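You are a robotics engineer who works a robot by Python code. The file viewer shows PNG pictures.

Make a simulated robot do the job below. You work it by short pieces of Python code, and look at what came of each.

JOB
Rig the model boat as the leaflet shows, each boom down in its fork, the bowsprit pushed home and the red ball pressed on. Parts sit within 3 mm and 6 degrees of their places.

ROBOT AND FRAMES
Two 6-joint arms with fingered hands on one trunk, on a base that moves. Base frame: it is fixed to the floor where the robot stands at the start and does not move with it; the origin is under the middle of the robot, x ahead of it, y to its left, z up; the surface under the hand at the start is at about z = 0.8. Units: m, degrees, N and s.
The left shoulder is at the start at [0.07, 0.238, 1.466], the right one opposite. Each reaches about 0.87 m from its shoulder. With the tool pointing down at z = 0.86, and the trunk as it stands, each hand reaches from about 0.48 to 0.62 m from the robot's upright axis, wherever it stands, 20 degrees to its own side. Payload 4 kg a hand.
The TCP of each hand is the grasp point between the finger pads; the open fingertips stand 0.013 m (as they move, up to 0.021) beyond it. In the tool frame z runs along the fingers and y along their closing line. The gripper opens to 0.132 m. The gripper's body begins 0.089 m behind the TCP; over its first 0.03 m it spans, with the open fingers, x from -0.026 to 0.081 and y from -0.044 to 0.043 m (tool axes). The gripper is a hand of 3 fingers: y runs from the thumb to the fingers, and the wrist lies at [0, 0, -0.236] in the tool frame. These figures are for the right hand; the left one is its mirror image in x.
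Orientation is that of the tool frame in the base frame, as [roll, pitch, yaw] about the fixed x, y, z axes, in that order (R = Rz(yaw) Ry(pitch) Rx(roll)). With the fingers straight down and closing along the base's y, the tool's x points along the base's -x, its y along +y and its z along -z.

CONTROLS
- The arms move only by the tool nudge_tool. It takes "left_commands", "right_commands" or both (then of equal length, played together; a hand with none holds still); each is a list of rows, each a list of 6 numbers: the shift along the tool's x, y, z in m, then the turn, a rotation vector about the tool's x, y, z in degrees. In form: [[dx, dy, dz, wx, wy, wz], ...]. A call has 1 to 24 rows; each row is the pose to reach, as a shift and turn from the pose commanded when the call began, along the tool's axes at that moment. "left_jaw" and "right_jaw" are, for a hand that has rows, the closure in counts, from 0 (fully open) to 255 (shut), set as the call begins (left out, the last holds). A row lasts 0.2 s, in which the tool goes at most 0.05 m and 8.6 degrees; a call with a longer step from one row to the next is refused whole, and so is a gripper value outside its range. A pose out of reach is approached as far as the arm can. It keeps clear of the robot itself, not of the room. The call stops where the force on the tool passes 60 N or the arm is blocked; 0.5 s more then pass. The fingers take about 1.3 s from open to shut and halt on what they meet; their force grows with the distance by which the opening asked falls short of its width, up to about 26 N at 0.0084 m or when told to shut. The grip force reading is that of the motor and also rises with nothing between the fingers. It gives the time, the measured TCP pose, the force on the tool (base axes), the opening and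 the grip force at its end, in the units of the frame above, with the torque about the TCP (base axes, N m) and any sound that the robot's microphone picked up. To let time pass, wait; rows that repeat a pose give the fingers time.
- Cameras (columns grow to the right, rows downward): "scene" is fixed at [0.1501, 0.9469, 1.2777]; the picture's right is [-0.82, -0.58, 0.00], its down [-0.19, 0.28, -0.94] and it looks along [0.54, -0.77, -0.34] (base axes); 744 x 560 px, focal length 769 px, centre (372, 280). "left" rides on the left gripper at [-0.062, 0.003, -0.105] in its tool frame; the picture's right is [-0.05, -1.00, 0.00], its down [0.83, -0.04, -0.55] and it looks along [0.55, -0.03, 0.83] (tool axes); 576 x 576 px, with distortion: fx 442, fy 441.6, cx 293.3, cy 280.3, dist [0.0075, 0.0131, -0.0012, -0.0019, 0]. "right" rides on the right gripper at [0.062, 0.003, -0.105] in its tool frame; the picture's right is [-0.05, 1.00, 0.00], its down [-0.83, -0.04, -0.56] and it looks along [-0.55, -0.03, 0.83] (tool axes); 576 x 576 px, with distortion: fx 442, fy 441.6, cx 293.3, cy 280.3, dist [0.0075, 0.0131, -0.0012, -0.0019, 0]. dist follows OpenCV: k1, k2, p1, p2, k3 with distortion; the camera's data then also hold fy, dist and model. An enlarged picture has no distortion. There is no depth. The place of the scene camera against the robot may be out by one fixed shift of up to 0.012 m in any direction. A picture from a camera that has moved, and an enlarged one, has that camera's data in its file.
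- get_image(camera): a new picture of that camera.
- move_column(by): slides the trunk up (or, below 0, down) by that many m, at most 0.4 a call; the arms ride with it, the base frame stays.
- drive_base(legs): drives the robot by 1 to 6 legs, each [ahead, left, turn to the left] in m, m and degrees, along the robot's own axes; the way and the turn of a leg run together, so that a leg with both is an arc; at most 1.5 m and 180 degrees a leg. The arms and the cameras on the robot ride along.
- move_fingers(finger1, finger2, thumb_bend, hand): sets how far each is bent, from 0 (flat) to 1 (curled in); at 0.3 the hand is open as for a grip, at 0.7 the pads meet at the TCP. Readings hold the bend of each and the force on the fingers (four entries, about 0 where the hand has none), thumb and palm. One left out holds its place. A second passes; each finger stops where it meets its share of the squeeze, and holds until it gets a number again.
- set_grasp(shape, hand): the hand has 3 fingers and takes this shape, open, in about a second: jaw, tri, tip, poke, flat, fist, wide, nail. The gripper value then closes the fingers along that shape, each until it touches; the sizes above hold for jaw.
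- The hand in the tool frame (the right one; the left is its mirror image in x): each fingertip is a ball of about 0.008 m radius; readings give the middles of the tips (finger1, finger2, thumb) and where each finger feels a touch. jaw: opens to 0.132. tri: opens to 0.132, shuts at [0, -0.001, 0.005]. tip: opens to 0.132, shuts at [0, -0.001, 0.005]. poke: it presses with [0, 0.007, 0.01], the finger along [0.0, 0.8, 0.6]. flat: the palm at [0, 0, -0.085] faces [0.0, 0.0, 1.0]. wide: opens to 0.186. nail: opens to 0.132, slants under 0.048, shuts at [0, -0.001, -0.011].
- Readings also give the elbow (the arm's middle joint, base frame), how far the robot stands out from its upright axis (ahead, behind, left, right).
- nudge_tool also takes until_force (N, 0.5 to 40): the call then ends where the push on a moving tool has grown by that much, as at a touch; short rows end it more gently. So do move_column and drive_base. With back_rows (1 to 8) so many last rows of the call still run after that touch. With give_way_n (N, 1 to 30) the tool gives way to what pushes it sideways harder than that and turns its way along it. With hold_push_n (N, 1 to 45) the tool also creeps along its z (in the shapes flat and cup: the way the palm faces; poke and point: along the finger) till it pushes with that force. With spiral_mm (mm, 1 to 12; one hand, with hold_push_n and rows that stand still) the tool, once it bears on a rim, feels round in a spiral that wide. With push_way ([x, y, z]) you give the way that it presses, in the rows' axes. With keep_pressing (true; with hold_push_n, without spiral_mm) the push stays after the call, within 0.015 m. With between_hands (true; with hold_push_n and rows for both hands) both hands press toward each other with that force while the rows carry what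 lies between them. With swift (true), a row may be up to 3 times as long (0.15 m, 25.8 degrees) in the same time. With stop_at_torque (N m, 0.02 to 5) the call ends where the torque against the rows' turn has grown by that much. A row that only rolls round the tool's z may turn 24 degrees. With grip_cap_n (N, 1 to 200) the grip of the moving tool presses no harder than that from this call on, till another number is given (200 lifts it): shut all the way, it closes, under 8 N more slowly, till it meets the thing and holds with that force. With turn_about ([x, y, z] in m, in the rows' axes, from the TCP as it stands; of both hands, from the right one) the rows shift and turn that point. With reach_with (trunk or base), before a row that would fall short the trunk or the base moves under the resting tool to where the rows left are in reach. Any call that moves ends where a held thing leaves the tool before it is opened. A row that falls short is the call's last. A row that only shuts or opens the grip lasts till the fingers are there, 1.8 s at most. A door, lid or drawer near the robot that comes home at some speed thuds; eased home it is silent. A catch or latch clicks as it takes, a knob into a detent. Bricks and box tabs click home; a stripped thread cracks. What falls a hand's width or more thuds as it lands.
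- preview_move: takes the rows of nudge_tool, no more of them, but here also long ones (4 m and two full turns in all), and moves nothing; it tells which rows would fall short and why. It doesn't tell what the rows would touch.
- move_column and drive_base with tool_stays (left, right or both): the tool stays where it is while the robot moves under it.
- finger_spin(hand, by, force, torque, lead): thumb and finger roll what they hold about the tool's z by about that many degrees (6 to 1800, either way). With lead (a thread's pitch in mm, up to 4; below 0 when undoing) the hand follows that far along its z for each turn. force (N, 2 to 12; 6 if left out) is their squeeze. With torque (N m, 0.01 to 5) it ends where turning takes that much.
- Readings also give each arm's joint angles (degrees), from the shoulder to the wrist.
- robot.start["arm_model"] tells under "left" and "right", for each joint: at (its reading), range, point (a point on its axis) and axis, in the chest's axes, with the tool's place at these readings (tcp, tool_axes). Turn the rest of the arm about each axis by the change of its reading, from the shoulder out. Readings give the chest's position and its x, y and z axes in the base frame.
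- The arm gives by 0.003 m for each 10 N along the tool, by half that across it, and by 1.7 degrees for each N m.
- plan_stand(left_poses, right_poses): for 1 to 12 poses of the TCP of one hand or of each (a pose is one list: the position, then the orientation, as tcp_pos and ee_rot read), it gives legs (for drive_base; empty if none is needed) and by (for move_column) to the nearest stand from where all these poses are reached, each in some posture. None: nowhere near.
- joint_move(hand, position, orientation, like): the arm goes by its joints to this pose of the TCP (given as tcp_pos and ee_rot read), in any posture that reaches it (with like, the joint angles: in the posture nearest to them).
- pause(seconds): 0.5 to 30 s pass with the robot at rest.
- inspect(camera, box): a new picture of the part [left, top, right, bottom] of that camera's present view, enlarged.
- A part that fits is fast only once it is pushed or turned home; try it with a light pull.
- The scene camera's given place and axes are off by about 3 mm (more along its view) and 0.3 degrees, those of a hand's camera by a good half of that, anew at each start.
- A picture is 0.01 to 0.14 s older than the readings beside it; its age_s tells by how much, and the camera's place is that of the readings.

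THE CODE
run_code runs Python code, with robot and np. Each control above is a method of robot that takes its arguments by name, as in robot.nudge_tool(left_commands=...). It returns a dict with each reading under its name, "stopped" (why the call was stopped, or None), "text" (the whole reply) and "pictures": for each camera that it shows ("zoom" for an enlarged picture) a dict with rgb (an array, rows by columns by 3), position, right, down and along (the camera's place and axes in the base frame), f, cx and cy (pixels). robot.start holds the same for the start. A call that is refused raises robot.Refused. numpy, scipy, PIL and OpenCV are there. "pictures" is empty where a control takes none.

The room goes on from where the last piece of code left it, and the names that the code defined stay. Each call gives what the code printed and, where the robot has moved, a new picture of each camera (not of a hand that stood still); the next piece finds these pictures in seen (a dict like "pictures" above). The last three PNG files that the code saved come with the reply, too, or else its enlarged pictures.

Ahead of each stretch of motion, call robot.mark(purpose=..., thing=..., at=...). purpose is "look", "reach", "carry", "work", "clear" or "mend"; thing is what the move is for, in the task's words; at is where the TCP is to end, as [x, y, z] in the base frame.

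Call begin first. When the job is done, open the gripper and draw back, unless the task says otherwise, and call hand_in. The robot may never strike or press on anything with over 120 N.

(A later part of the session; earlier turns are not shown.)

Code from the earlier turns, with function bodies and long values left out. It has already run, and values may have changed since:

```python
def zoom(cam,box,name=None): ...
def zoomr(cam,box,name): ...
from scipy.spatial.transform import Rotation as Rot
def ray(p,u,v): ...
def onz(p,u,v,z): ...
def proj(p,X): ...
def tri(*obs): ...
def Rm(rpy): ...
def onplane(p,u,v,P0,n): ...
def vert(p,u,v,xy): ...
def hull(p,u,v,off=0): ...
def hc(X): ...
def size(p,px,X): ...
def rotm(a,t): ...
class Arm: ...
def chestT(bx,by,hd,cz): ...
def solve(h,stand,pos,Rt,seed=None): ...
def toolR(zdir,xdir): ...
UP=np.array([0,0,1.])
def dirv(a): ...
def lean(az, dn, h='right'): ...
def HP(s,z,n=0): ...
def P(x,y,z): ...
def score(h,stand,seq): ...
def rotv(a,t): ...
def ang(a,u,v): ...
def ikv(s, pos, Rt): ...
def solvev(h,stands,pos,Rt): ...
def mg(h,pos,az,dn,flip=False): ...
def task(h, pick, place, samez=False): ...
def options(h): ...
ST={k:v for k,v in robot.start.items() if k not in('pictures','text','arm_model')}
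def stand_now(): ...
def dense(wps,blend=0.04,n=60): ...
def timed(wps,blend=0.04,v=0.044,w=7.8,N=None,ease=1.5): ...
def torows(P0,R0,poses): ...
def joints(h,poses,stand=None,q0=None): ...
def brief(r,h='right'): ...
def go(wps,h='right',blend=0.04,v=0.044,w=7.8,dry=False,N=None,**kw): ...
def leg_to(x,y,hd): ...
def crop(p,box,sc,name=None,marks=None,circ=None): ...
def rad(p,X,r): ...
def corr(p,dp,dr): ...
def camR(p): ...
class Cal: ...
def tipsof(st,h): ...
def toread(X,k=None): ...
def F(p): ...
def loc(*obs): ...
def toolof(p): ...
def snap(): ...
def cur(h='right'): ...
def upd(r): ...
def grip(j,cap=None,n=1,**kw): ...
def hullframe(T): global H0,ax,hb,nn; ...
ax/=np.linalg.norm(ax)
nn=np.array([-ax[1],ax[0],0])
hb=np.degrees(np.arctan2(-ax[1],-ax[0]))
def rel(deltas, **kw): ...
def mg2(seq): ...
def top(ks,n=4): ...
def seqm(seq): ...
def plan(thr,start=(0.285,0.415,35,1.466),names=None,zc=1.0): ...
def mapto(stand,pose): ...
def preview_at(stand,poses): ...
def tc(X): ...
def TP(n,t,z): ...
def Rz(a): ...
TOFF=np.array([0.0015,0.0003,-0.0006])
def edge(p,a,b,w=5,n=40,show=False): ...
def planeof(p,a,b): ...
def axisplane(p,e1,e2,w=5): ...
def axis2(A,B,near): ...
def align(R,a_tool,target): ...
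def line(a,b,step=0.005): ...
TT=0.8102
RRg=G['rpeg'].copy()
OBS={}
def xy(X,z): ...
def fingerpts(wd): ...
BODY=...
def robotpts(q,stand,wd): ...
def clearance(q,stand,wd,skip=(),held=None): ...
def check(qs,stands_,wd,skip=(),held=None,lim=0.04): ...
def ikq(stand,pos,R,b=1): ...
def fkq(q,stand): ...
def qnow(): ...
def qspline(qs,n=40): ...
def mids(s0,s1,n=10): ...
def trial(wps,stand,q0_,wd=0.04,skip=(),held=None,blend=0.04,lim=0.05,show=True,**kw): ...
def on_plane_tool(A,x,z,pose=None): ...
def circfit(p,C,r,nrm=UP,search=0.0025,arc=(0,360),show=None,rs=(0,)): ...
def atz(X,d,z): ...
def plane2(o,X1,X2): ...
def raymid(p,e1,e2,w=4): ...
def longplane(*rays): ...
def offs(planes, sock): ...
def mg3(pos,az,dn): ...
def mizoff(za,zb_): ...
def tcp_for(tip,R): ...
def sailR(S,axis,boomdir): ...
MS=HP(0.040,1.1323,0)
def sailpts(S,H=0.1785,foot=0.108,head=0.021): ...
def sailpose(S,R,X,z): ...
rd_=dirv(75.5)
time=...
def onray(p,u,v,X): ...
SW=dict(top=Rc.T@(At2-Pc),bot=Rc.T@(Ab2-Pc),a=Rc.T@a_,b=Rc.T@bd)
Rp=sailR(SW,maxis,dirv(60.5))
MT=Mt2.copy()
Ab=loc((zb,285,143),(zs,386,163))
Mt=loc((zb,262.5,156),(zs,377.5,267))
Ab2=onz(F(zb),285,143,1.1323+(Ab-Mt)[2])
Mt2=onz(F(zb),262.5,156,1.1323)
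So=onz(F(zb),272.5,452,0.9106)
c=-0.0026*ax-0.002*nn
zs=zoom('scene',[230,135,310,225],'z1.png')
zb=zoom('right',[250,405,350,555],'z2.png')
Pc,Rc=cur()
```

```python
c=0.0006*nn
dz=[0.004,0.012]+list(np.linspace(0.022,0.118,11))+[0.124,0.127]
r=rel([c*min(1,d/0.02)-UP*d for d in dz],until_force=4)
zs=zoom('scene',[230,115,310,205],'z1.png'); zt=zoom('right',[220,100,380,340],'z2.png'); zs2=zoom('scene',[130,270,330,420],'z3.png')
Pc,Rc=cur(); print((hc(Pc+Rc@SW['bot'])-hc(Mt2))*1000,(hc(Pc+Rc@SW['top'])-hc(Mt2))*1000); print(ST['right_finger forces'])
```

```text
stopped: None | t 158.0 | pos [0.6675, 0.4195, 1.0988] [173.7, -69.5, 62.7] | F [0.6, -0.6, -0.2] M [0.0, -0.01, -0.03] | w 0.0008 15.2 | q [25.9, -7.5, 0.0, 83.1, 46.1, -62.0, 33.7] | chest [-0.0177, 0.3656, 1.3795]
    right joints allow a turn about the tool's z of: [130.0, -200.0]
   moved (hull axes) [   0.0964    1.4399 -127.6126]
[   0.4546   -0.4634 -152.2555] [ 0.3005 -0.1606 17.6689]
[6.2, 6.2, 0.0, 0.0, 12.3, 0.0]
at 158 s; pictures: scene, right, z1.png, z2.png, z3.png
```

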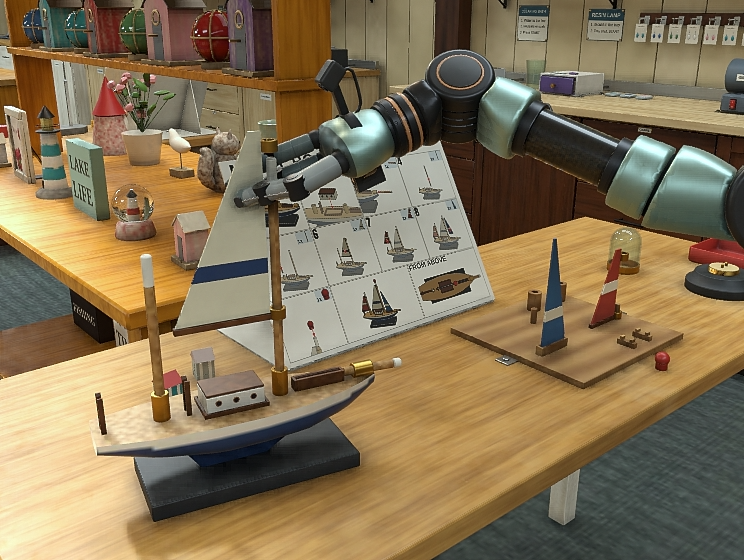

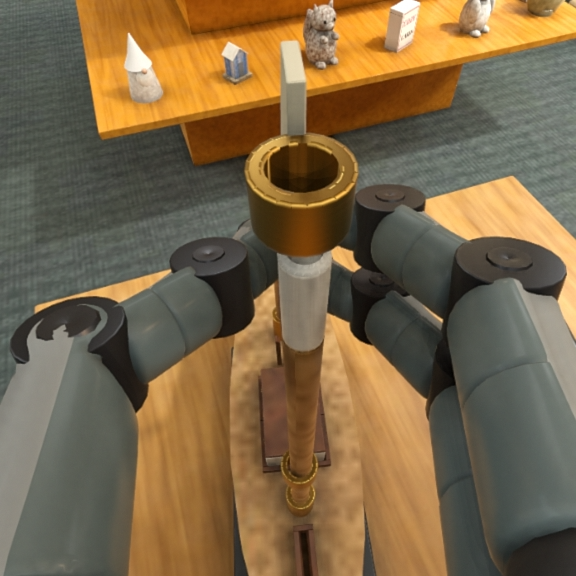

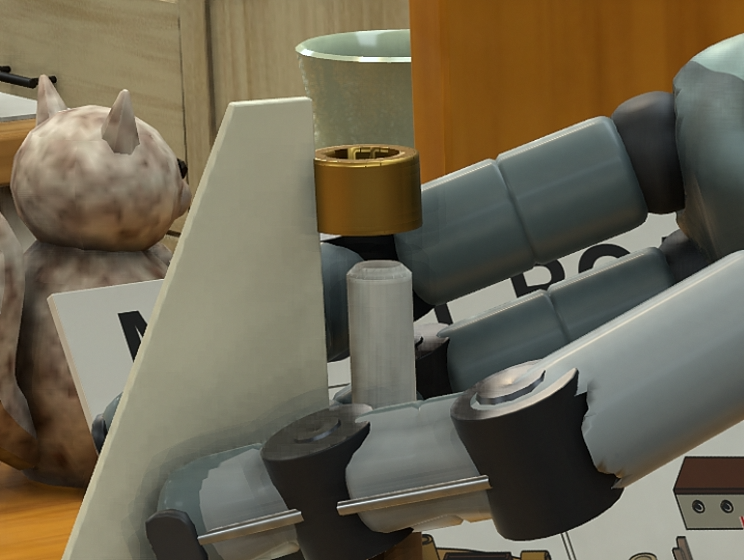

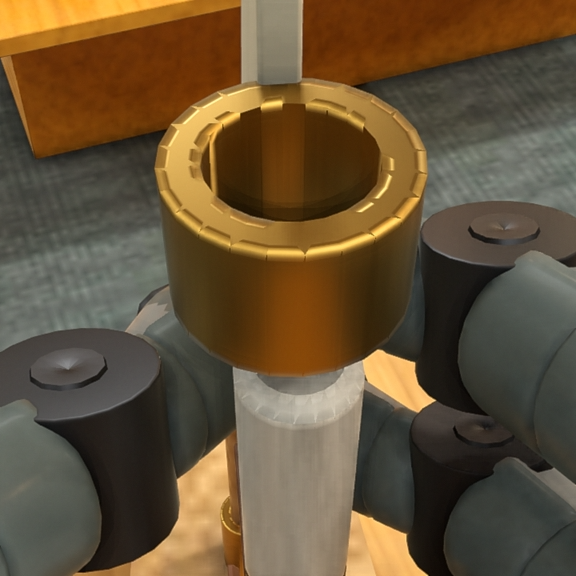

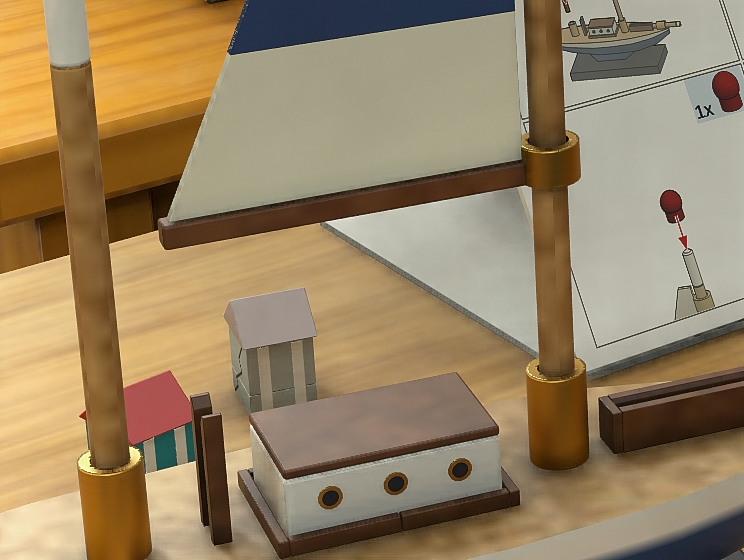

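```python
At=loc((zt,293,163),(zs,366.5,152)); Mt=loc((zt,298.5,372),(zs,379.5,267))
print(hc(At),hc(Mt),(hc(At)-hc(Mt))*1000)
print('hand only',hc(onz(F(zt),293,163,At[2])),hc(onz(F(zt),298.5,372,Mt[2])))
bd=Rc@SW['b']; print('boom at fork',hc(Pc+Rc@SW['bot']+0.099*bd))
zm=zoom('right',[230,270,350,400],'z1.png'); zb=zoom('right',[250,430,350,540],'z2.png')
print(proj(F(zm),[HP(-0.0587,0.9205,-0.0067),HP(-0.0587,0.9205,0.0067),HP(-0.0843,0.9106,0)]))
print(proj(F(zs2),[HP(-0.0587,0.9205,-0.0067),HP(-0.0587,0.9205,0.0067),Pc+Rc@SW['bot']+0.1045*bd-UP*0.004-0.003*nn]))
```

```text
[ 0.0395 -0.0001  1.1496] [0.0411 0.0003 1.1318] [-1.5939 -0.378  17.8316]
hand only [ 0.0395 -0.0001  1.1496] [0.0414 0.0002 1.1318]
boom at fork [-0.0589  0.0004  0.98  ]
[[227.4429 301.2655]
 [312.3369 293.7362]
 [258.7175 192.6972]]
[[208.3214 415.4   ]
 [196.6764 394.7209]
 [165.5124 220.1768]]
at 158 s; pictures: z1.png, z2.png
```

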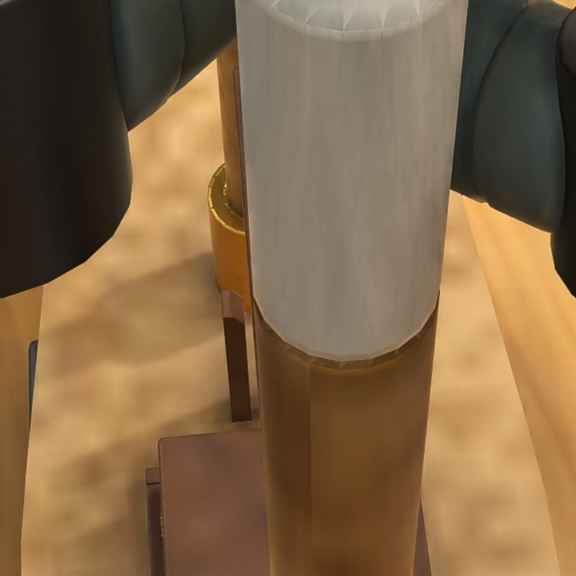

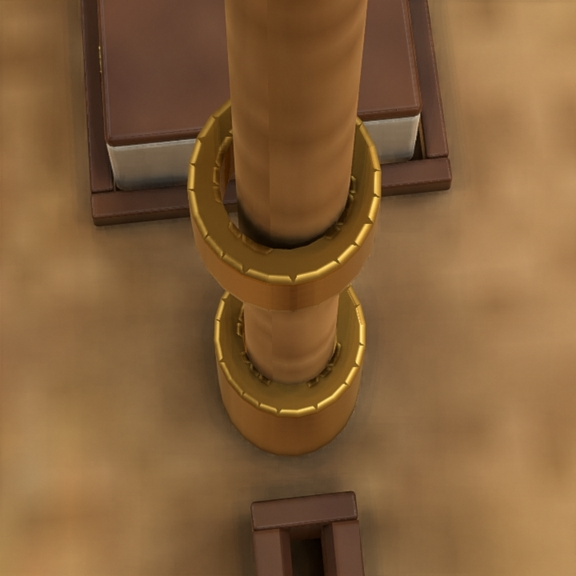

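```python
zr=(Pc+Rc@SW['bot'])[2]-0.001
print('boom left edge',hc(onz(F(zm),233,70,zr-0.004)),hc(onz(F(zm),246,230,zr-0.004)),'prong centre',hc(onz(F(zm),233,303,0.9205)),'prong inner',hc(onz(F(zm),243,303,0.9205)),'ring',hc(onz(F(zb),285,192,zr)))
```

```text
boom left edge [-0.0642 -0.0032  0.975 ] [-0.0389 -0.0034  0.975 ] prong centre [-0.0583 -0.0059  0.9205] prong inner [-0.0582 -0.0043  0.9205] ring [ 0.0407 -0.0007  0.979 ]
at 158 s; pictures: none, as the robot has not moved
```

```python
c=0.0014*ax+0.0005*nn
dz=[0.001,0.003,0.006,0.010,0.016,0.024,0.032,0.040,0.045,0.049,0.052,0.055,0.057,0.059,0.061]
r=rel([c-UP*d for d in dz],until_force=3)
zs=zoom('scene',[230,135,310,225],'z1.png'); zs2=zoom('scene',[130,310,330,440],'z3.png'); zb=zoom('right',[250,400,350,540],'z2.png')
Pc,Rc=cur(); print(hc(Pc+Rc@SW['bot'])); print(ST['right_finger forces'])
```

```text
stopped: stopped in row 15 (right hand): the force on the tool changed by as much as was asked; the commanded pose now lies on the row's line, as far along as the tool got | t 162.5 | pos [0.6678, 0.4197, 1.0404] [173.7, -69.5, 62.7] | F [0.0, -0.4, 1.5] M [0.01, 0.0, 0.0] | w 0.0008 14.4 | q [24.4, -6.7, 0.0, 74.7, 51.5, -55.7, 24.8] | chest [-0.018, 0.3656, 1.3795]
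    right joints allow a turn about the tool's z of: [140.0, -190.0] / stopped in row 15 (right hand): the force on the tool changed by as much as was asked; the commanded pose now lies on the row's line, as far along as the tool got
   moved (hull axes) [  1.1707   0.1353 -58.5146]
[ 0.0413 -0.0004  0.9215]
[6.0, 6.5, 0.0, 0.0, 12.5, 0.0]
at 162 s; pictures: scene, right, z1.png, z3.png, z2.png
```

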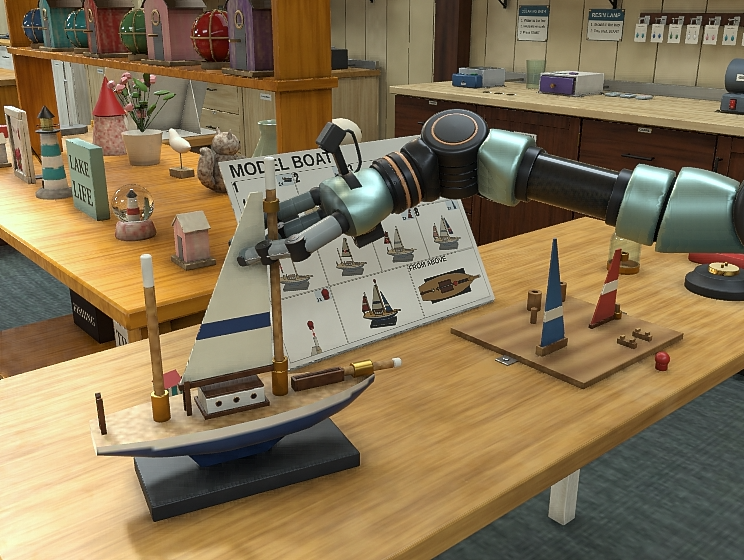

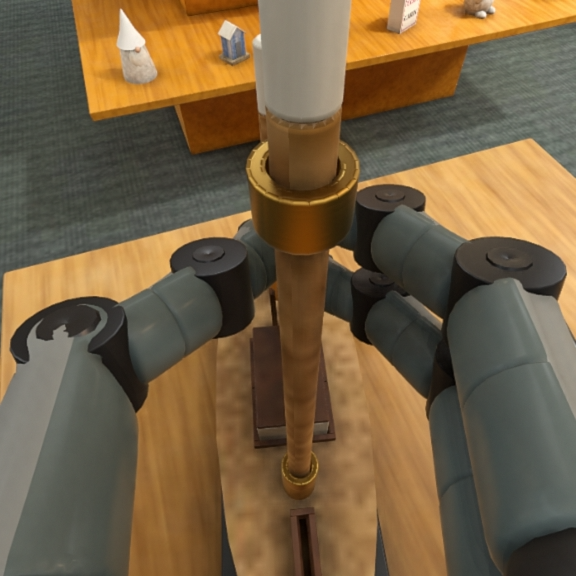

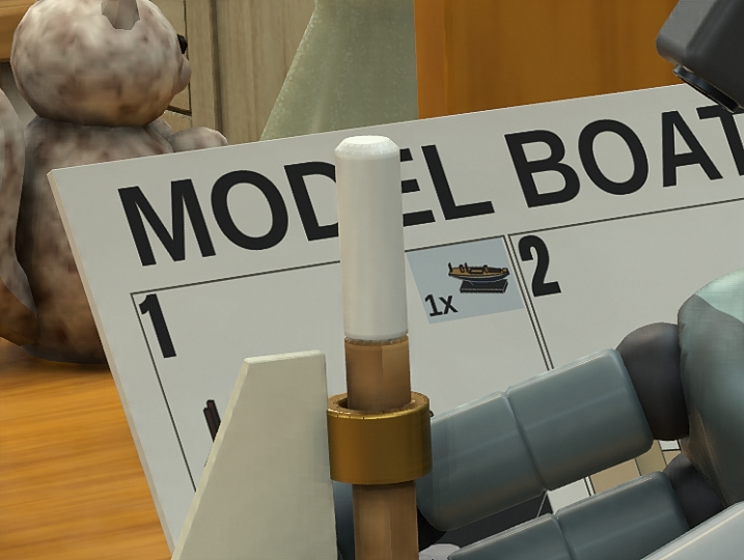

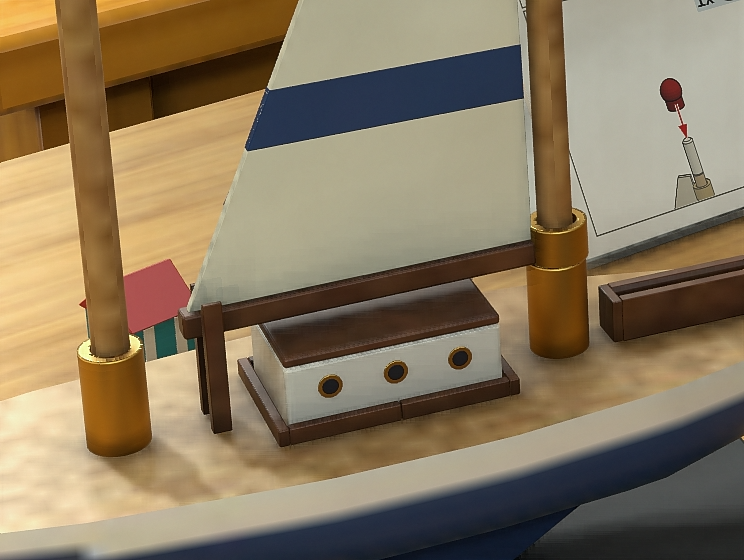

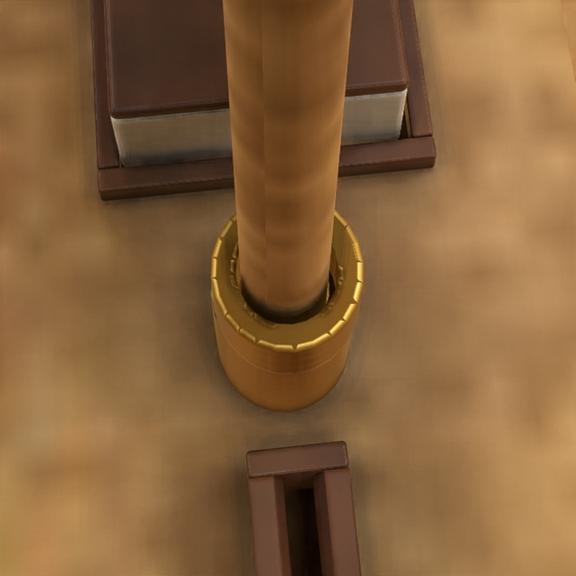

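```python
def sailobs(o,d,H,foot,head=0.021):
    out=[]
    for h in np.arange(0.003,H,0.004):
        w=foot+(head-foot)*max(h-0.006,0)/(H-0.006)
        for x in np.arange(0.009,w+0.001,0.004): out.append(o+h*UP+x*d)
    return np.array(out)
print({k:(v[0].shape,v[1]) for k,v in OBS.items()})
OBS['white']=(sailobs(HP(0.040,0.9106,0),-ax,0.190,0.108),0.003)
OBS['whiterings']=(np.array([HP(0.040,0.916,0),HP(0.040,1.086,0)]),0.009)
print(np.round(BODY,3))
ZX=np.array([0.7135,0.5059,0.9106])
def redposes(dn,h=0.064,d=0.025):
    Rr=lean(75.5,dn); Pr=tcp_for(RRg+d*rd_+UP*h,Rr)
    Rq=lean(hb,dn); Pq=tcp_for(ZX-d*ax+UP*h,Rq)
    return (Pr,Rr),(Pq,Rq)
for dn in (60,65,70):
    pk,pl=redposes(dn)
    print('dn',dn,'mast top in tool',(pl[1].T@(ZX+UP*0.1414-pl[0])*1000).round(0))
    for st in [stand_now(),(0,0.40,20,1.38),(0,0.36,25,1.38),(0.0,0.44,10,1.38),(0.02,0.42,15,1.38)]:
        ps=[(pl[0]+UP*z,pl[1]) for z in (0.16,0.08,0)]
        J=joints('right',ps,st,qnow()); c=clearance(J[-1,:6],st,0.004,skip=('red','redrings'))
        print('  ',np.round(st,2),J[[0,2]].round(0).tolist(),{k:round(v*1000) for k,v in c.items() if v<0.04})
```

```text
{'main': ((50, 3), 0.005), 'holders': ((20, 3), 0.011), 'white': ((452, 3), 0.003), 'whiterings': ((2, 3), 0.01), 'red': ((173, 3), 0.003), 'redrings': ((2, 3), 0.01), 'jib': ((210, 3), 0.003), 'ball': ((1, 3), 0.011), 'dome': ((12, 3), 0.032), 'disc': ((13, 3), 0.025), 'leaflet': ((884, 3), 0.004), 'hull': ((348, 3), 0.004), 'fittings': ((74, 3), 0.009), 'miz': ((34, 3), 0.005)}
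[[ 0.    -0.018 -0.115  0.028]
 [ 0.    -0.018 -0.13   0.028]
 [ 0.     0.    -0.115  0.028]
 [ 0.     0.    -0.13   0.028]
 [ 0.     0.018 -0.115  0.028]
 [ 0.     0.018 -0.13   0.028]
 [ 0.     0.    -0.15   0.04 ]
 [ 0.     0.    -0.17   0.04 ]
 [ 0.     0.    -0.19   0.04 ]
 [ 0.     0.    -0.21   0.04 ]
 [ 0.     0.    -0.236  0.055]
 [ 0.066  0.003 -0.108  0.02 ]
 [ 0.045  0.    -0.12   0.012]
 [-0.04   0.    -0.115  0.016]]
dn 60 mast top in tool [ 19.   0. -75.]
   [-0.02  0.37  6.    1.38] [[81.0, -20.0, 11.0, 15.0, -68.0, 52.0, -99.0], [66.0, -20.0, 11.0, 12.0, -55.0, 47.0, -99.0]] {'main': 5, 'white': 6, 'whiterings': 19, 'miz': -9}
   [ 0.    0.4  20.    1.38] [[53.0, -4.0, 67.0, 16.0, -96.0, 56.0, 19.0], [44.0, -3.0, 53.0, 17.0, -74.0, 49.0, 20.0]] {'main': -5, 'white': -8, 'whiterings': 23, 'miz': 3}
   [ 0.    0.36 25.    1.38] [[52.0, -2.0, 69.0, 16.0, -95.0, 60.0, 20.0], [43.0, -1.0, 55.0, 17.0, -74.0, 53.0, 22.0]] {'main': -6, 'white': -8, 'whiterings': 23, 'miz': 3}
   [ 0.    0.44 10.    1.38] [[58.0, -11.0, 55.0, 14.0, -91.0, 51.0, 12.0], [52.0, -10.0, 37.0, 15.0, -68.0, 43.0, 13.0]] {'main': -4, 'white': -8, 'whiterings': 23, 'miz': 3}
   [ 0.02  0.42 15.    1.38] [[51.0, -9.0, 69.0, 13.0, -97.0, 54.0, 14.0], [42.0, -8.0, 55.0, 14.0, -76.0, 47.0, 15.0]] {'main': -5, 'white': -8, 'whiterings': 23, 'miz': 3}
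dn 65 mast top in tool [ 12.   0. -76.]
   [-0.02  0.37  6.    1.38] [[82.0, -22.0, 11.0, 11.0, -72.0, 55.0, -99.0], [67.0, -22.0, 11.0, 7.0, -59.0, 51.0, -99.0]] {'main': 19, 'white': 11, 'whiterings': 30, 'miz': 1}
   [ 0.    0.4  20.    1.38] [[56.0, -5.0, 61.0, 12.0, -98.0, 56.0, 17.0], [48.0, -4.0, 47.0, 13.0, -76.0, 51.0, 19.0]] {'main': 9, 'white': 2, 'whiterings': 38, 'miz': 2}
   [ 0.    0.36 25.    1.38] [[56.0, -3.0, 63.0, 12.0, -98.0, 60.0, 17.0], [47.0, -2.0, 49.0, 13.0, -76.0, 55.0, 21.0]] {'main': 7, 'white': 2, 'whiterings': 38, 'miz': 2}
   [ 0.    0.44 10.    1.38] [[63.0, -12.0, 48.0, 10.0, -92.0, 51.0, 11.0], [59.0, -11.0, 27.0, 12.0, -68.0, 45.0, 12.0]] {'main': 14, 'white': 2, 'whiterings': 38, 'miz': 2}
   [ 0.02  0.42 15.    1.38] [[55.0, -10.0, 63.0, 10.0, -99.0, 54.0, 13.0], [46.0, -9.0, 50.0, 10.0, -78.0, 49.0, 14.0]] {'main': 9, 'white': 2, 'whiterings': 38, 'miz': 2}
dn 70 mast top in tool [  4.   0. -77.]
   [-0.02  0.37  6.    1.38] [[82.0, -23.0, 11.0, 8.0, -77.0, 57.0, -99.0], [68.0, -23.0, 11.0, 3.0, -64.0, 55.0, -99.0]] {'main': 34, 'white': 14, 'miz': 11}
   [ 0.    0.4  20.    1.38] [[61.0, -6.0, 55.0, 9.0, -99.0, 56.0, 16.0], [53.0, -5.0, 39.0, 9.0, -77.0, 52.0, 18.0]] {'main': 23, 'white': 13, 'miz': 2}
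   [ 0.    0.36 25.    1.38] [[60.0, -4.0, 56.0, 9.0, -99.0, 60.0, 16.0], [52.0, -3.0, 41.0, 9.0, -77.0, 56.0, 20.0]] {'main': 21, 'white': 13, 'miz': 2}
   [ 0.    0.44 10.    1.38] [[68.0, -13.0, 39.0, 8.0, -92.0, 52.0, 10.0], [68.0, -12.0, 11.0, 9.0, -64.0, 47.0, -99.0]] {'main': 32, 'white': 11, 'miz': -4}
   [ 0.02  0.42 15.    1.38] [[59.0, -11.0, 57.0, 6.0, -101.0, 55.0, 12.0], [51.0, -10.0, 43.0, 6.0, -79.0, 50.0, 13.0]] {'main': 23, 'white': 13, 'miz': 2}
at 162 s; pictures: none, as the robot has not moved
```

```python
pk,pl=redposes(70,0.066,0.025)
Pc,Rc=cur()
pre=(pk[0]+UP*0.075-0.012*rd_,pk[1])
W=[(Pc-0.085*Rc[:,2],Rc),(np.array([0.53,0.12,1.11]),lean(66,48)),(pre[0]+np.array([0.003,0.03,0.07]),lean(74,68)),pre]
ps,J=trial([cur()]+W,stand_now(),qnow(),wd=0.04,blend=0.05,lim=0.06)
print(robot.preview_move(right_commands=torows(*cur(),ps[-23:]+[pk]))['text'][:300])
ps,J=trial([pre,pk],stand_now(),J[-1,:6],wd=0.034,lim=0.06,v=0.01)
```

```text
18 rows; min margin 17.3 max j2 67.0 max dq [4. 9. 9. 6. 5. 7.]
[[ 22.  -6.  79.  52. -57.  26.  17.]
 [ 14.  10. 100.  58. -69.  39.  33.]
 [ 13.  35. 106.  73. -79.  47.  36.]
 [  6.  62.  98.  92. -79.  34.  36.]
 [  5.  67.  82.  92. -84.  15.  31.]
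 [ 16.  56.  56.  73. -89.  -9.  26.]]
  clearance mm: {'white': (16, 0), 'main': (16, 0), 'whiterings': (17, 1), 'red': (24, 17), 'redrings': (25, 17)}
every row is in reach
right fingertips at the last pose, as now bent (base frame): [[0.498, -0.16, 0.878], [0.493, -0.182, 0.87], [0.482, -0.168, 0.876]]
10 rows; min margin 26.5 max j2 56.0 max dq [1. 1. 2. 1. 1. 1.]
[[ 16.  56.  55.  73. -88.  -9.  27.]
 [ 16.  55.  54.  72. -88. -10.  27.]
 [ 17.  53.  52.  70. -87. -11.  28.]
 [ 19.  51.  49.  68. -85. -13.  30.]
 [ 20.  49.  45.  66. -84. -15.  31.]
 [ 21.  48.  42.  64. -83. -17.  32.]]
  clearance mm: {'redrings': (7, 3), 'red': (12, 7), 'holders': (25, 9)}
at 162 s; pictures: scene
```

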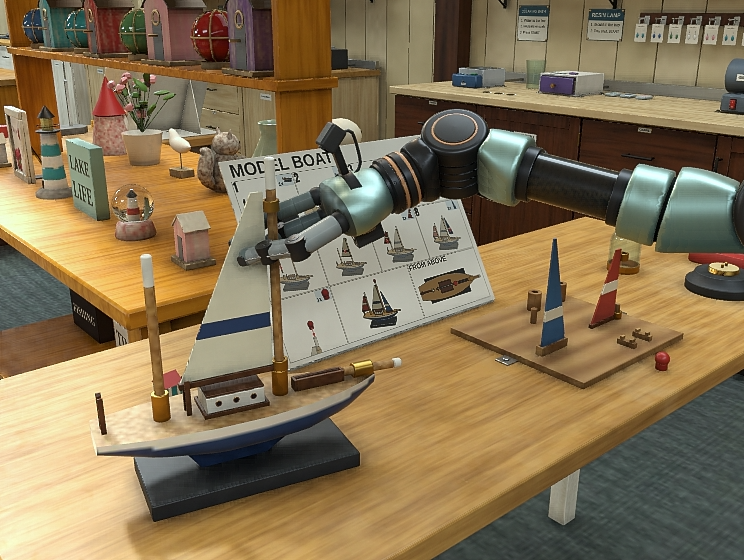

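```python
W=[(Pc-0.085*Rc[:,2],Rc),(np.array([0.575,0.12,1.10]),lean(66,48)),(pre[0]+np.array([0.02,0.05,0.065]),lean(74,68)),pre]
ps,J=trial([cur()]+W,stand_now(),qnow(),wd=0.04,blend=0.05,lim=0.06)
t=robot.preview_move(right_commands=torows(*cur(),ps))['text']; print(t[:100])
if 'every row is in reach' in t:
    robot.mark(purpose='clear',thing='white sail',at=[float(x) for x in W[0][0]])
    r=grip(180,n=1)
    print(ST['right_width'])
```

```text
17 rows; min margin 17.4 max j2 60.0 max dq [4. 8. 9. 4. 5. 7.]
[[ 22.  -6.  79.  52. -57.  26.  17.]
 [ 16.  12.  98.  59. -70.  39.  35.]
 [ 19.  33.  98.  71. -84.  43.  31.]
 [ 17.  49.  91.  81. -89.  33.  26.]
 [ 13.  59.  78.  82. -90.  15.  25.]
 [ 16.  56.  56.  73. -89.  -9.  26.]]
  clearance mm: {'white': (16, 0), 'main': (16, 0), 'whiterings': (18, 1), 'red': (24, 16), 'redrings': (25, 16), 'jib': (58, 11)}
every row is in reach
right fingertips at the last pose, as now bent (base frame): [[0.495, -0.172, 
stopped: None | t 163.8 | pos [0.6677, 0.4197, 1.04] [173.8, -69.5, 62.6] | F [-0.2, 0.0, -1.0] M [-0.03, -0.01, -0.04] | w 0.0395 0.0 | q [24.4, -6.7, 0.0, 74.7, 51.5, -55.7, 24.8] | chest [-0.0178, 0.3656, 1.3795]
    right joints allow a turn about the tool's z of: [140.0, -190.0]
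   fingers [0.0, 0.0, 0.0, 0.0, 0.0, 0.1] [[0.0118, 0.027, 0.0049], [-0.0119, 0.027, 0.0043], [0.0, -0.0284, 0.0042]] [0.59, 0.59, 0.58]
0.0395
at 164 s; pictures: scene, right
```

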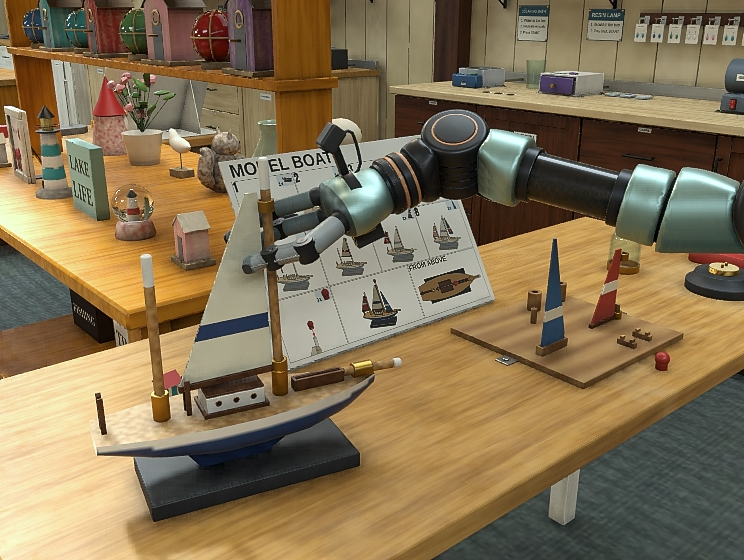

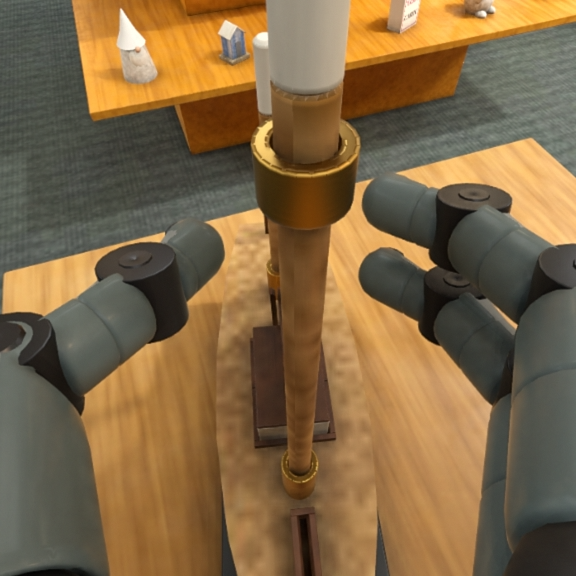

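```python
zs=zoom('scene',[230,135,310,225],'z1.png'); zs2=zoom('scene',[160,340,310,430],'z2.png'); zs3=zoom('scene',[160,365,220,425],'z3.png')
print(proj(F(zs),MS))
```

```text
[374.3978 141.245 ]
at 164 s; pictures: z1.png, z2.png, z3.png
```

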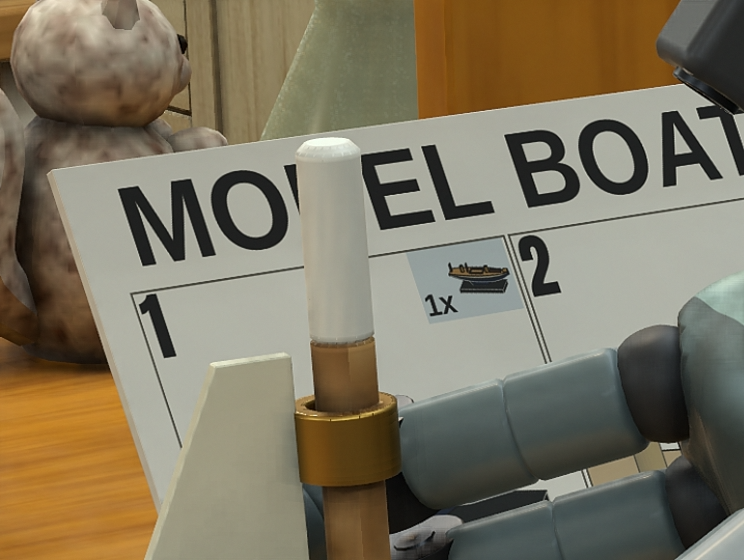

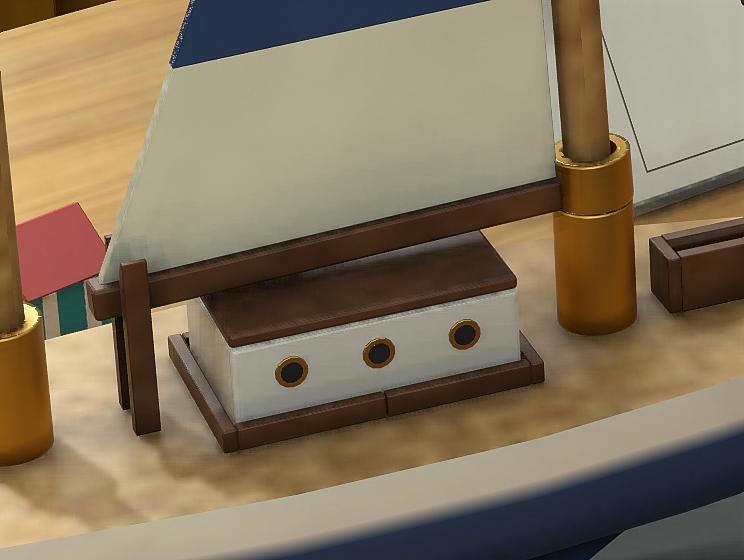

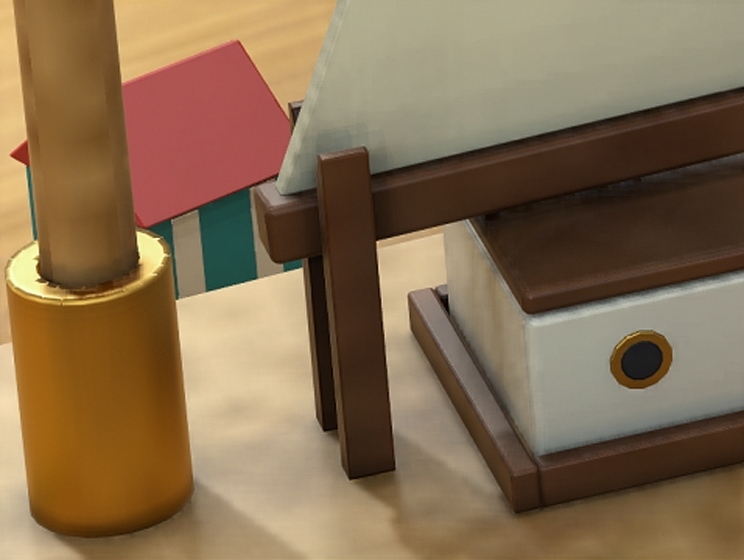

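```python
def tiltaft(X,o,deg):
    Rt=Rot.from_rotvec(np.radians(deg)*np.cross(UP,-ax)).as_matrix(); return o+(X-o)@Rt.T
o=HP(0.04,0.897,0)
OBS['white']=(tiltaft(OBS['white'][0],HP(0.04,0.9106,0),2.6),0.003); OBS['main']=(tiltaft(OBS['main'][0],o,2.1),0.005); OBS['whiterings']=(tiltaft(OBS['whiterings'][0],o,2.3),0.009)
print(hc(OBS['main'][0][-1]))
for dn in (70,73):
    pk_,pl_=redposes(dn,0.066,0.025); st=(0,0.40,20,1.38)
    J=joints('right',[(pl_[0]+UP*z,pl_[1]) for z in np.linspace(0.17,0,12)],st,qnow()); print(dn,J[[0,-1]].round(0).tolist()); check(J,st,0.004,('red','redrings'),None,0.05)
robot.mark(purpose='reach',thing='red sail',at=[float(x) for x in pk[0]])
r=go(W,blend=0.05,v=0.042)
print((cur()[0]-pre[0])*1000)
```

```text
[ 0.031  -0.0003  1.1323]
70 [[62.0, -6.0, 55.0, 9.0, -100.0, 57.0, 15.0], [53.0, -5.0, 40.0, 9.0, -77.0, 52.0, 18.0]]
  clearance mm: {'miz': (2, 6), 'white': (8, 11), 'main': (22, 11), 'whiterings': (36, 10)}
73 [[65.0, -7.0, 50.0, 7.0, -101.0, 57.0, 14.0], [57.0, -6.0, 33.0, 7.0, -77.0, 53.0, 17.0]]
  clearance mm: {'miz': (2, 6), 'white': (15, 11), 'main': (31, 11), 'whiterings': (42, 11)}
stopped: None | t 168.5 | pos [0.4847, -0.1832, 0.9528] [-179.9, -20.4, 75.2] | F [-0.2, -0.4, 0.3] M [-0.01, 0.02, 0.0] | w 0.0393 0.1 | q [17.6, 55.6, 0.0, 54.4, 72.2, -89.3, -8.9] | chest [-0.0183, 0.3627, 1.3809]
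    right joints allow a turn about the tool's z of: [180.0, -160.0]
[-0.7914  2.1192 -1.1591]
at 169 s; pictures: scene, right
```

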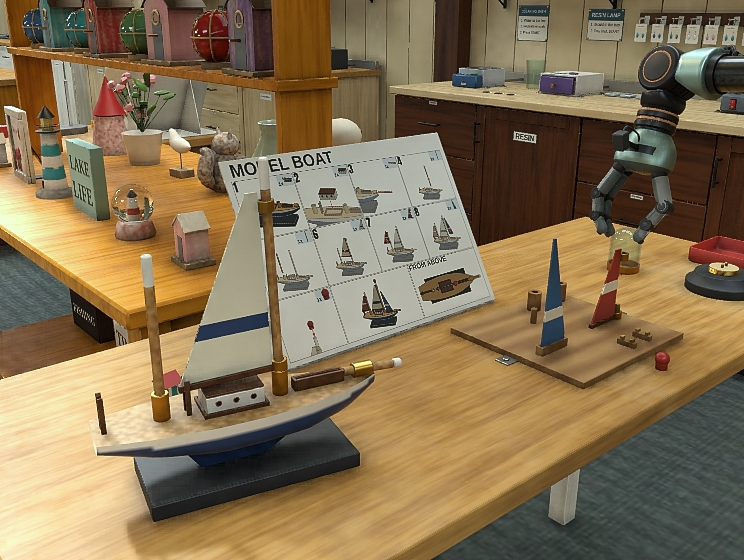

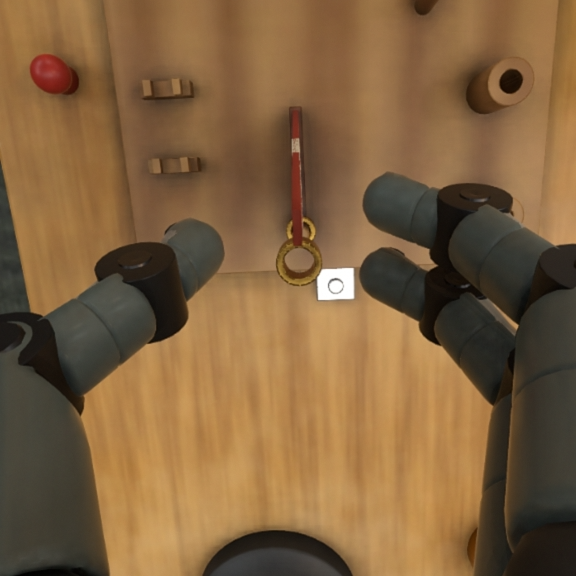

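```python
time.sleep(0.4); p=snap()
za=zoom('right',[200,95,400,295],'z1.png'); zs=zoom('scene',[570,235,650,335],'z2.png')
print(proj(F(za),[RRg+UP*0.1061,RRg+UP*0.0113,RRg+0.068*rd_+UP*0.006,RRg+0.021*rd_+UP*0.115]))
print(proj(F(zs),[RRg+UP*0.1061,RRg+UP*0.0113,RRg+0.068*rd_+UP*0.006,RRg+0.021*rd_+UP*0.115]))
```

```text
[[294.9229 502.5323]
 [296.8036 404.5993]
 [280.0809  45.7677]
 [286.011  340.6906]]
[[449.0134  99.5215]
 [411.0715 424.4363]
 [265.4837 503.4664]
 [408.5412  83.0262]]
at 169 s; pictures: z1.png, z2.png
```

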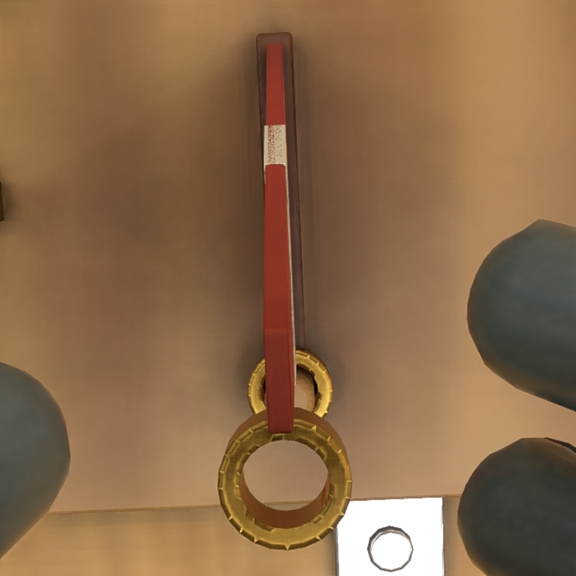

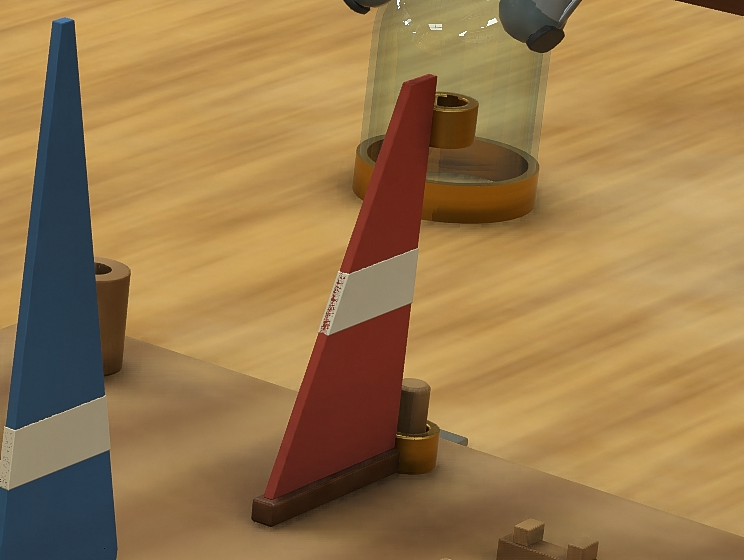

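```python
pts={'top':((285,484),(451,101)),'bot':((290,392),(412,427)),'boomend':((274.5,34),(261,501)),'foot':((274,44),(269,497)),'bandlo':((275,125),(323,334)),'bandhi':((276,165),(343,272)),'headaft':((279,330),(407,83)),'headfwd':((281,432),(432,75))}
X={k:loc((za,*a),(zs,*b)) for k,(a,b) in pts.items()}
Xh={k:onz(F(za),*pts[k][0],X[k][2]) for k in pts}
d_=Xh['boomend']-Xh['bot']; az=np.degrees(np.arctan2(d_[1],d_[0])); print(az)
rd_=dirv(az); rn_=np.cross(UP,rd_)
for k in pts: print(k,X[k].round(4),((X[k]-X['bot'])@rd_*1000).round(1),((X[k][2]-TT)*1000).round(1),'| hand',Xh[k].round(4),((Xh[k]-Xh['bot'])@rd_*1000).round(1),((Xh[k]-Xh['bot'])@rn_*1000).round(1))
```

```text
75.26006032274954
top [ 0.4831 -0.1906  0.9167] -0.2 106.5 | hand [ 0.4835 -0.1905  0.9167] -0.1 -0.1
bot [ 0.4831 -0.1905  0.8219] 0.0 11.7 | hand [ 0.4834 -0.1904  0.8219] 0.0 0.0
boomend [ 0.501  -0.1251  0.8176] 67.8 7.4 | hand [ 0.5005 -0.1252  0.8176] 67.3 0.0
foot [ 0.5    -0.127   0.8185] 65.7 8.3 | hand [ 0.4999 -0.127   0.8185] 65.5 0.2
bandlo [ 0.4956 -0.1444  0.8608] 47.7 50.6 | hand [ 0.4955 -0.1445  0.8608] 47.4 0.0
bandhi [ 0.4941 -0.1512  0.8768] 40.8 66.6 | hand [ 0.4938 -0.1513  0.8768] 40.5 -0.1
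headaft [ 0.489  -0.1714  0.9256] 19.9 115.4 | hand [ 0.4888 -0.1714  0.9256] 19.7 -0.4
headfwd [ 0.4858 -0.1827  0.9256] 8.2 115.4 | hand [ 0.4855 -0.1828  0.9256] 7.8 -0.1
at 169 s; pictures: none, as the robot has not moved
```

```python
RR0=Xh['bot'].copy(); RR0[2]=TT
Rr=lean(az,72); Pr=tcp_for(RR0+0.026*rd_+UP*0.0615,Rr)+0.0006*Rr[:,1]
robot.mark(purpose='reach',thing='red sail',at=[float(x) for x in Pr])
r=go([(Pr+UP*0.03-0.003*rd_,Rr),(Pr,Rr)],v=0.016,blend=0.015,right_jaw=195)
print(Rr.T@(cur()[0]-Pr)*1000, np.degrees(Rot.from_matrix(Rr.T@cur()[1]).as_rotvec()))
za=zoom('right',[180,130,420,400],'z1.png'); zs=zoom('scene',[570,235,650,335],'z2.png')
```

```text
stopped: None | t 170.2 | pos [0.4928, -0.1708, 0.8769] [179.7, -18.2, 75.4] | F [-0.4, 0.4, 0.4] M [-0.01, -0.02, 0.0] | w 0.0308 0.0 | q [21.7, 46.8, 0.0, 43.6, 61.7, -82.1, -15.2] | chest [-0.018, 0.3628, 1.3809]
    right joints allow a turn about the tool's z of: [180.0, -150.0]
[-1.7675  0.8432  0.5724] [-0.2035  0.0603 -0.0815]
at 170 s; pictures: scene, right, z1.png, z2.png
```

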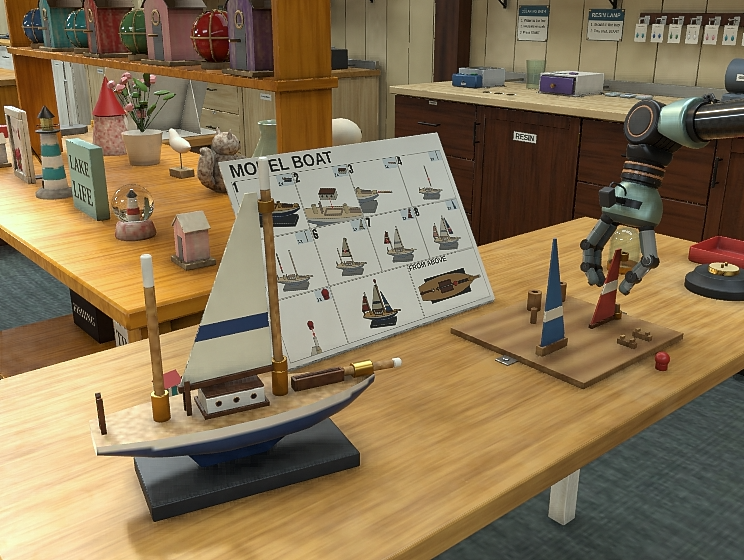

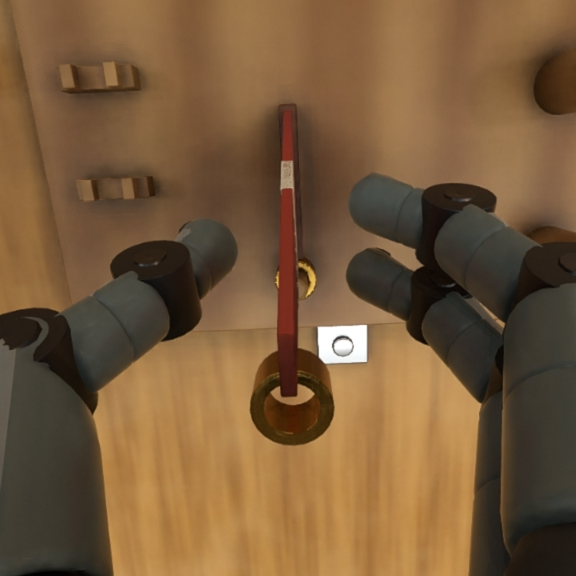

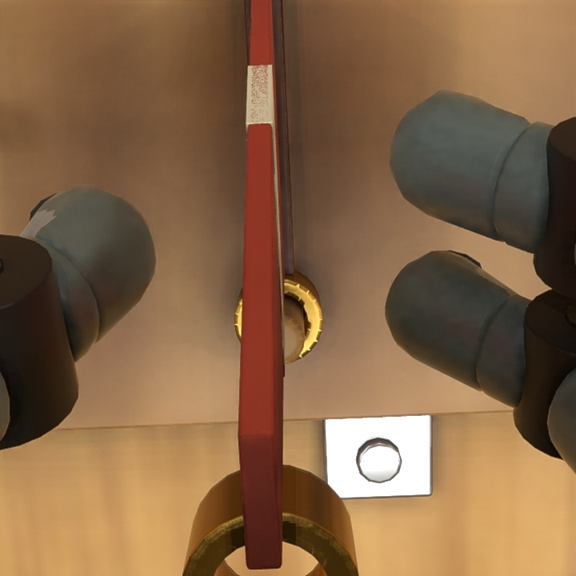

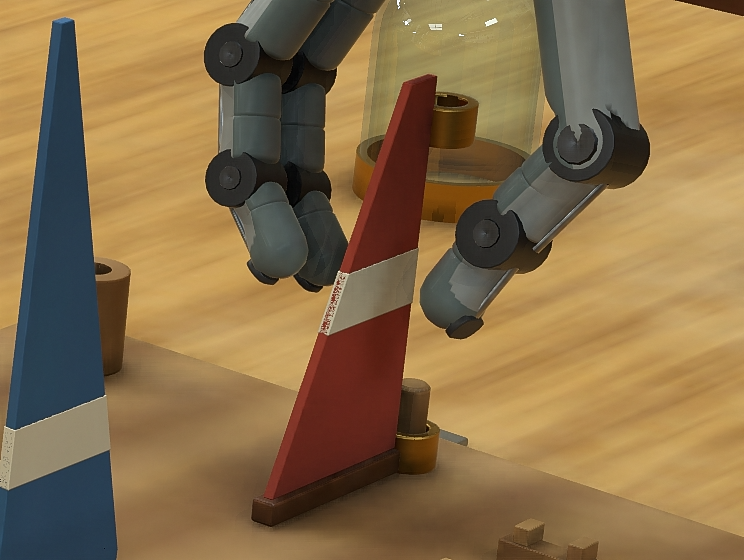

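```python
Pc,Rc=cur()
B=onz(F(za),260,124,0.8768); Hd=onz(F(za),264,568,0.9256); print('band corner',((B-RR0)@rd_*1000).round(1),((B-RR0)@rn_*1000).round(1),'head fwd',((Hd-RR0)@rd_*1000).round(1),((Hd-RR0)@rn_*1000).round(1))
for t in ST['right_fingertips']:
    T=Pc+Rc@(np.array(t)+TOFF); print(((T-RR0)@rd_*1000).round(1),((T-RR0)@rn_*1000).round(1),((T[2]-TT)*1000).round(1),proj(F(za),T))
print('sail in tool',Rc.T@(B-Pc)*1000,Rc.T@(Hd-Pc)*1000)
```

```text
band corner 40.1 -0.2 head fwd 8.2 -0.3
36.0 -24.5 64.7 [458.5072 146.8771]
13.6 -24.9 57.3 [450.855  306.5285]
24.7 23.2 61.1 [ 89.8217 248.4788]
sail in tool [18.2079 -0.9161  3.3362] [  3.0611  -0.6981 -52.9314]
at 170 s; pictures: none, as the robot has not moved
```

```python
r=rel([0.0018*rd_])
Pc,Rc=cur(); T=Pc+Rc@(np.array([0,0,0.005])+TOFF); print(((T-RR0)@rd_*1000).round(1),((T-RR0)@rn_*1000).round(1),((T[2]-TT)*1000).round(1))
r=grip(255,15,n=2); print(ST['right_touch'])
PG=cur()
za=zoom('right',[170,95,430,455],'z1.png'); zs=zoom('scene',[570,235,650,335],'z2.png')
```

```text
stopped: None | t 170.7 | pos [0.492, -0.169, 0.876] [179.5, -18.0, 75.6] | F [1.3, 0.2, 0.3] M [0.01, 0.01, -0.06] | w 0.0308 0.1 | q [21.7, 46.7, 0.0, 44.0, 61.5, -82.1, -14.8] | chest [-0.0182, 0.3628, 1.3809]
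    right joints allow a turn about the tool's z of: [180.0, -150.0]
   moved (hull axes) [-2.4385  0.9013  2.75  ]
26.6 -2.9 63.2
stopped: None | t 172.6 | pos [0.492, -0.169, 0.8758] [179.6, -18.1, 75.5] | F [-0.5, 0.2, 0.2] M [0.03, 0.0, 0.04] | w 0.0001 14.8 | q [21.7, 46.7, 0.0, 44.0, 61.6, -82.1, -14.8] | chest [-0.0181, 0.3627, 1.3809]
    right joints allow a turn about the tool's z of: [180.0, -150.0]
   fingers [6.9, 7.1, 0.1, 0.0, 14.1, 0.1] [[0.0113, 0.007, 0.0051], [-0.0122, 0.0078, 0.0048], [0.0002, -0.0074, 0.0041]] [0.7, 0.7, 0.71]
[[0.0115, 0.0021, 0.0054], [-0.0115, 0.0027, 0.0048], [0.0, -0.0011, 0.0042]]
at 173 s; pictures: scene, right, z1.png, z2.png
```

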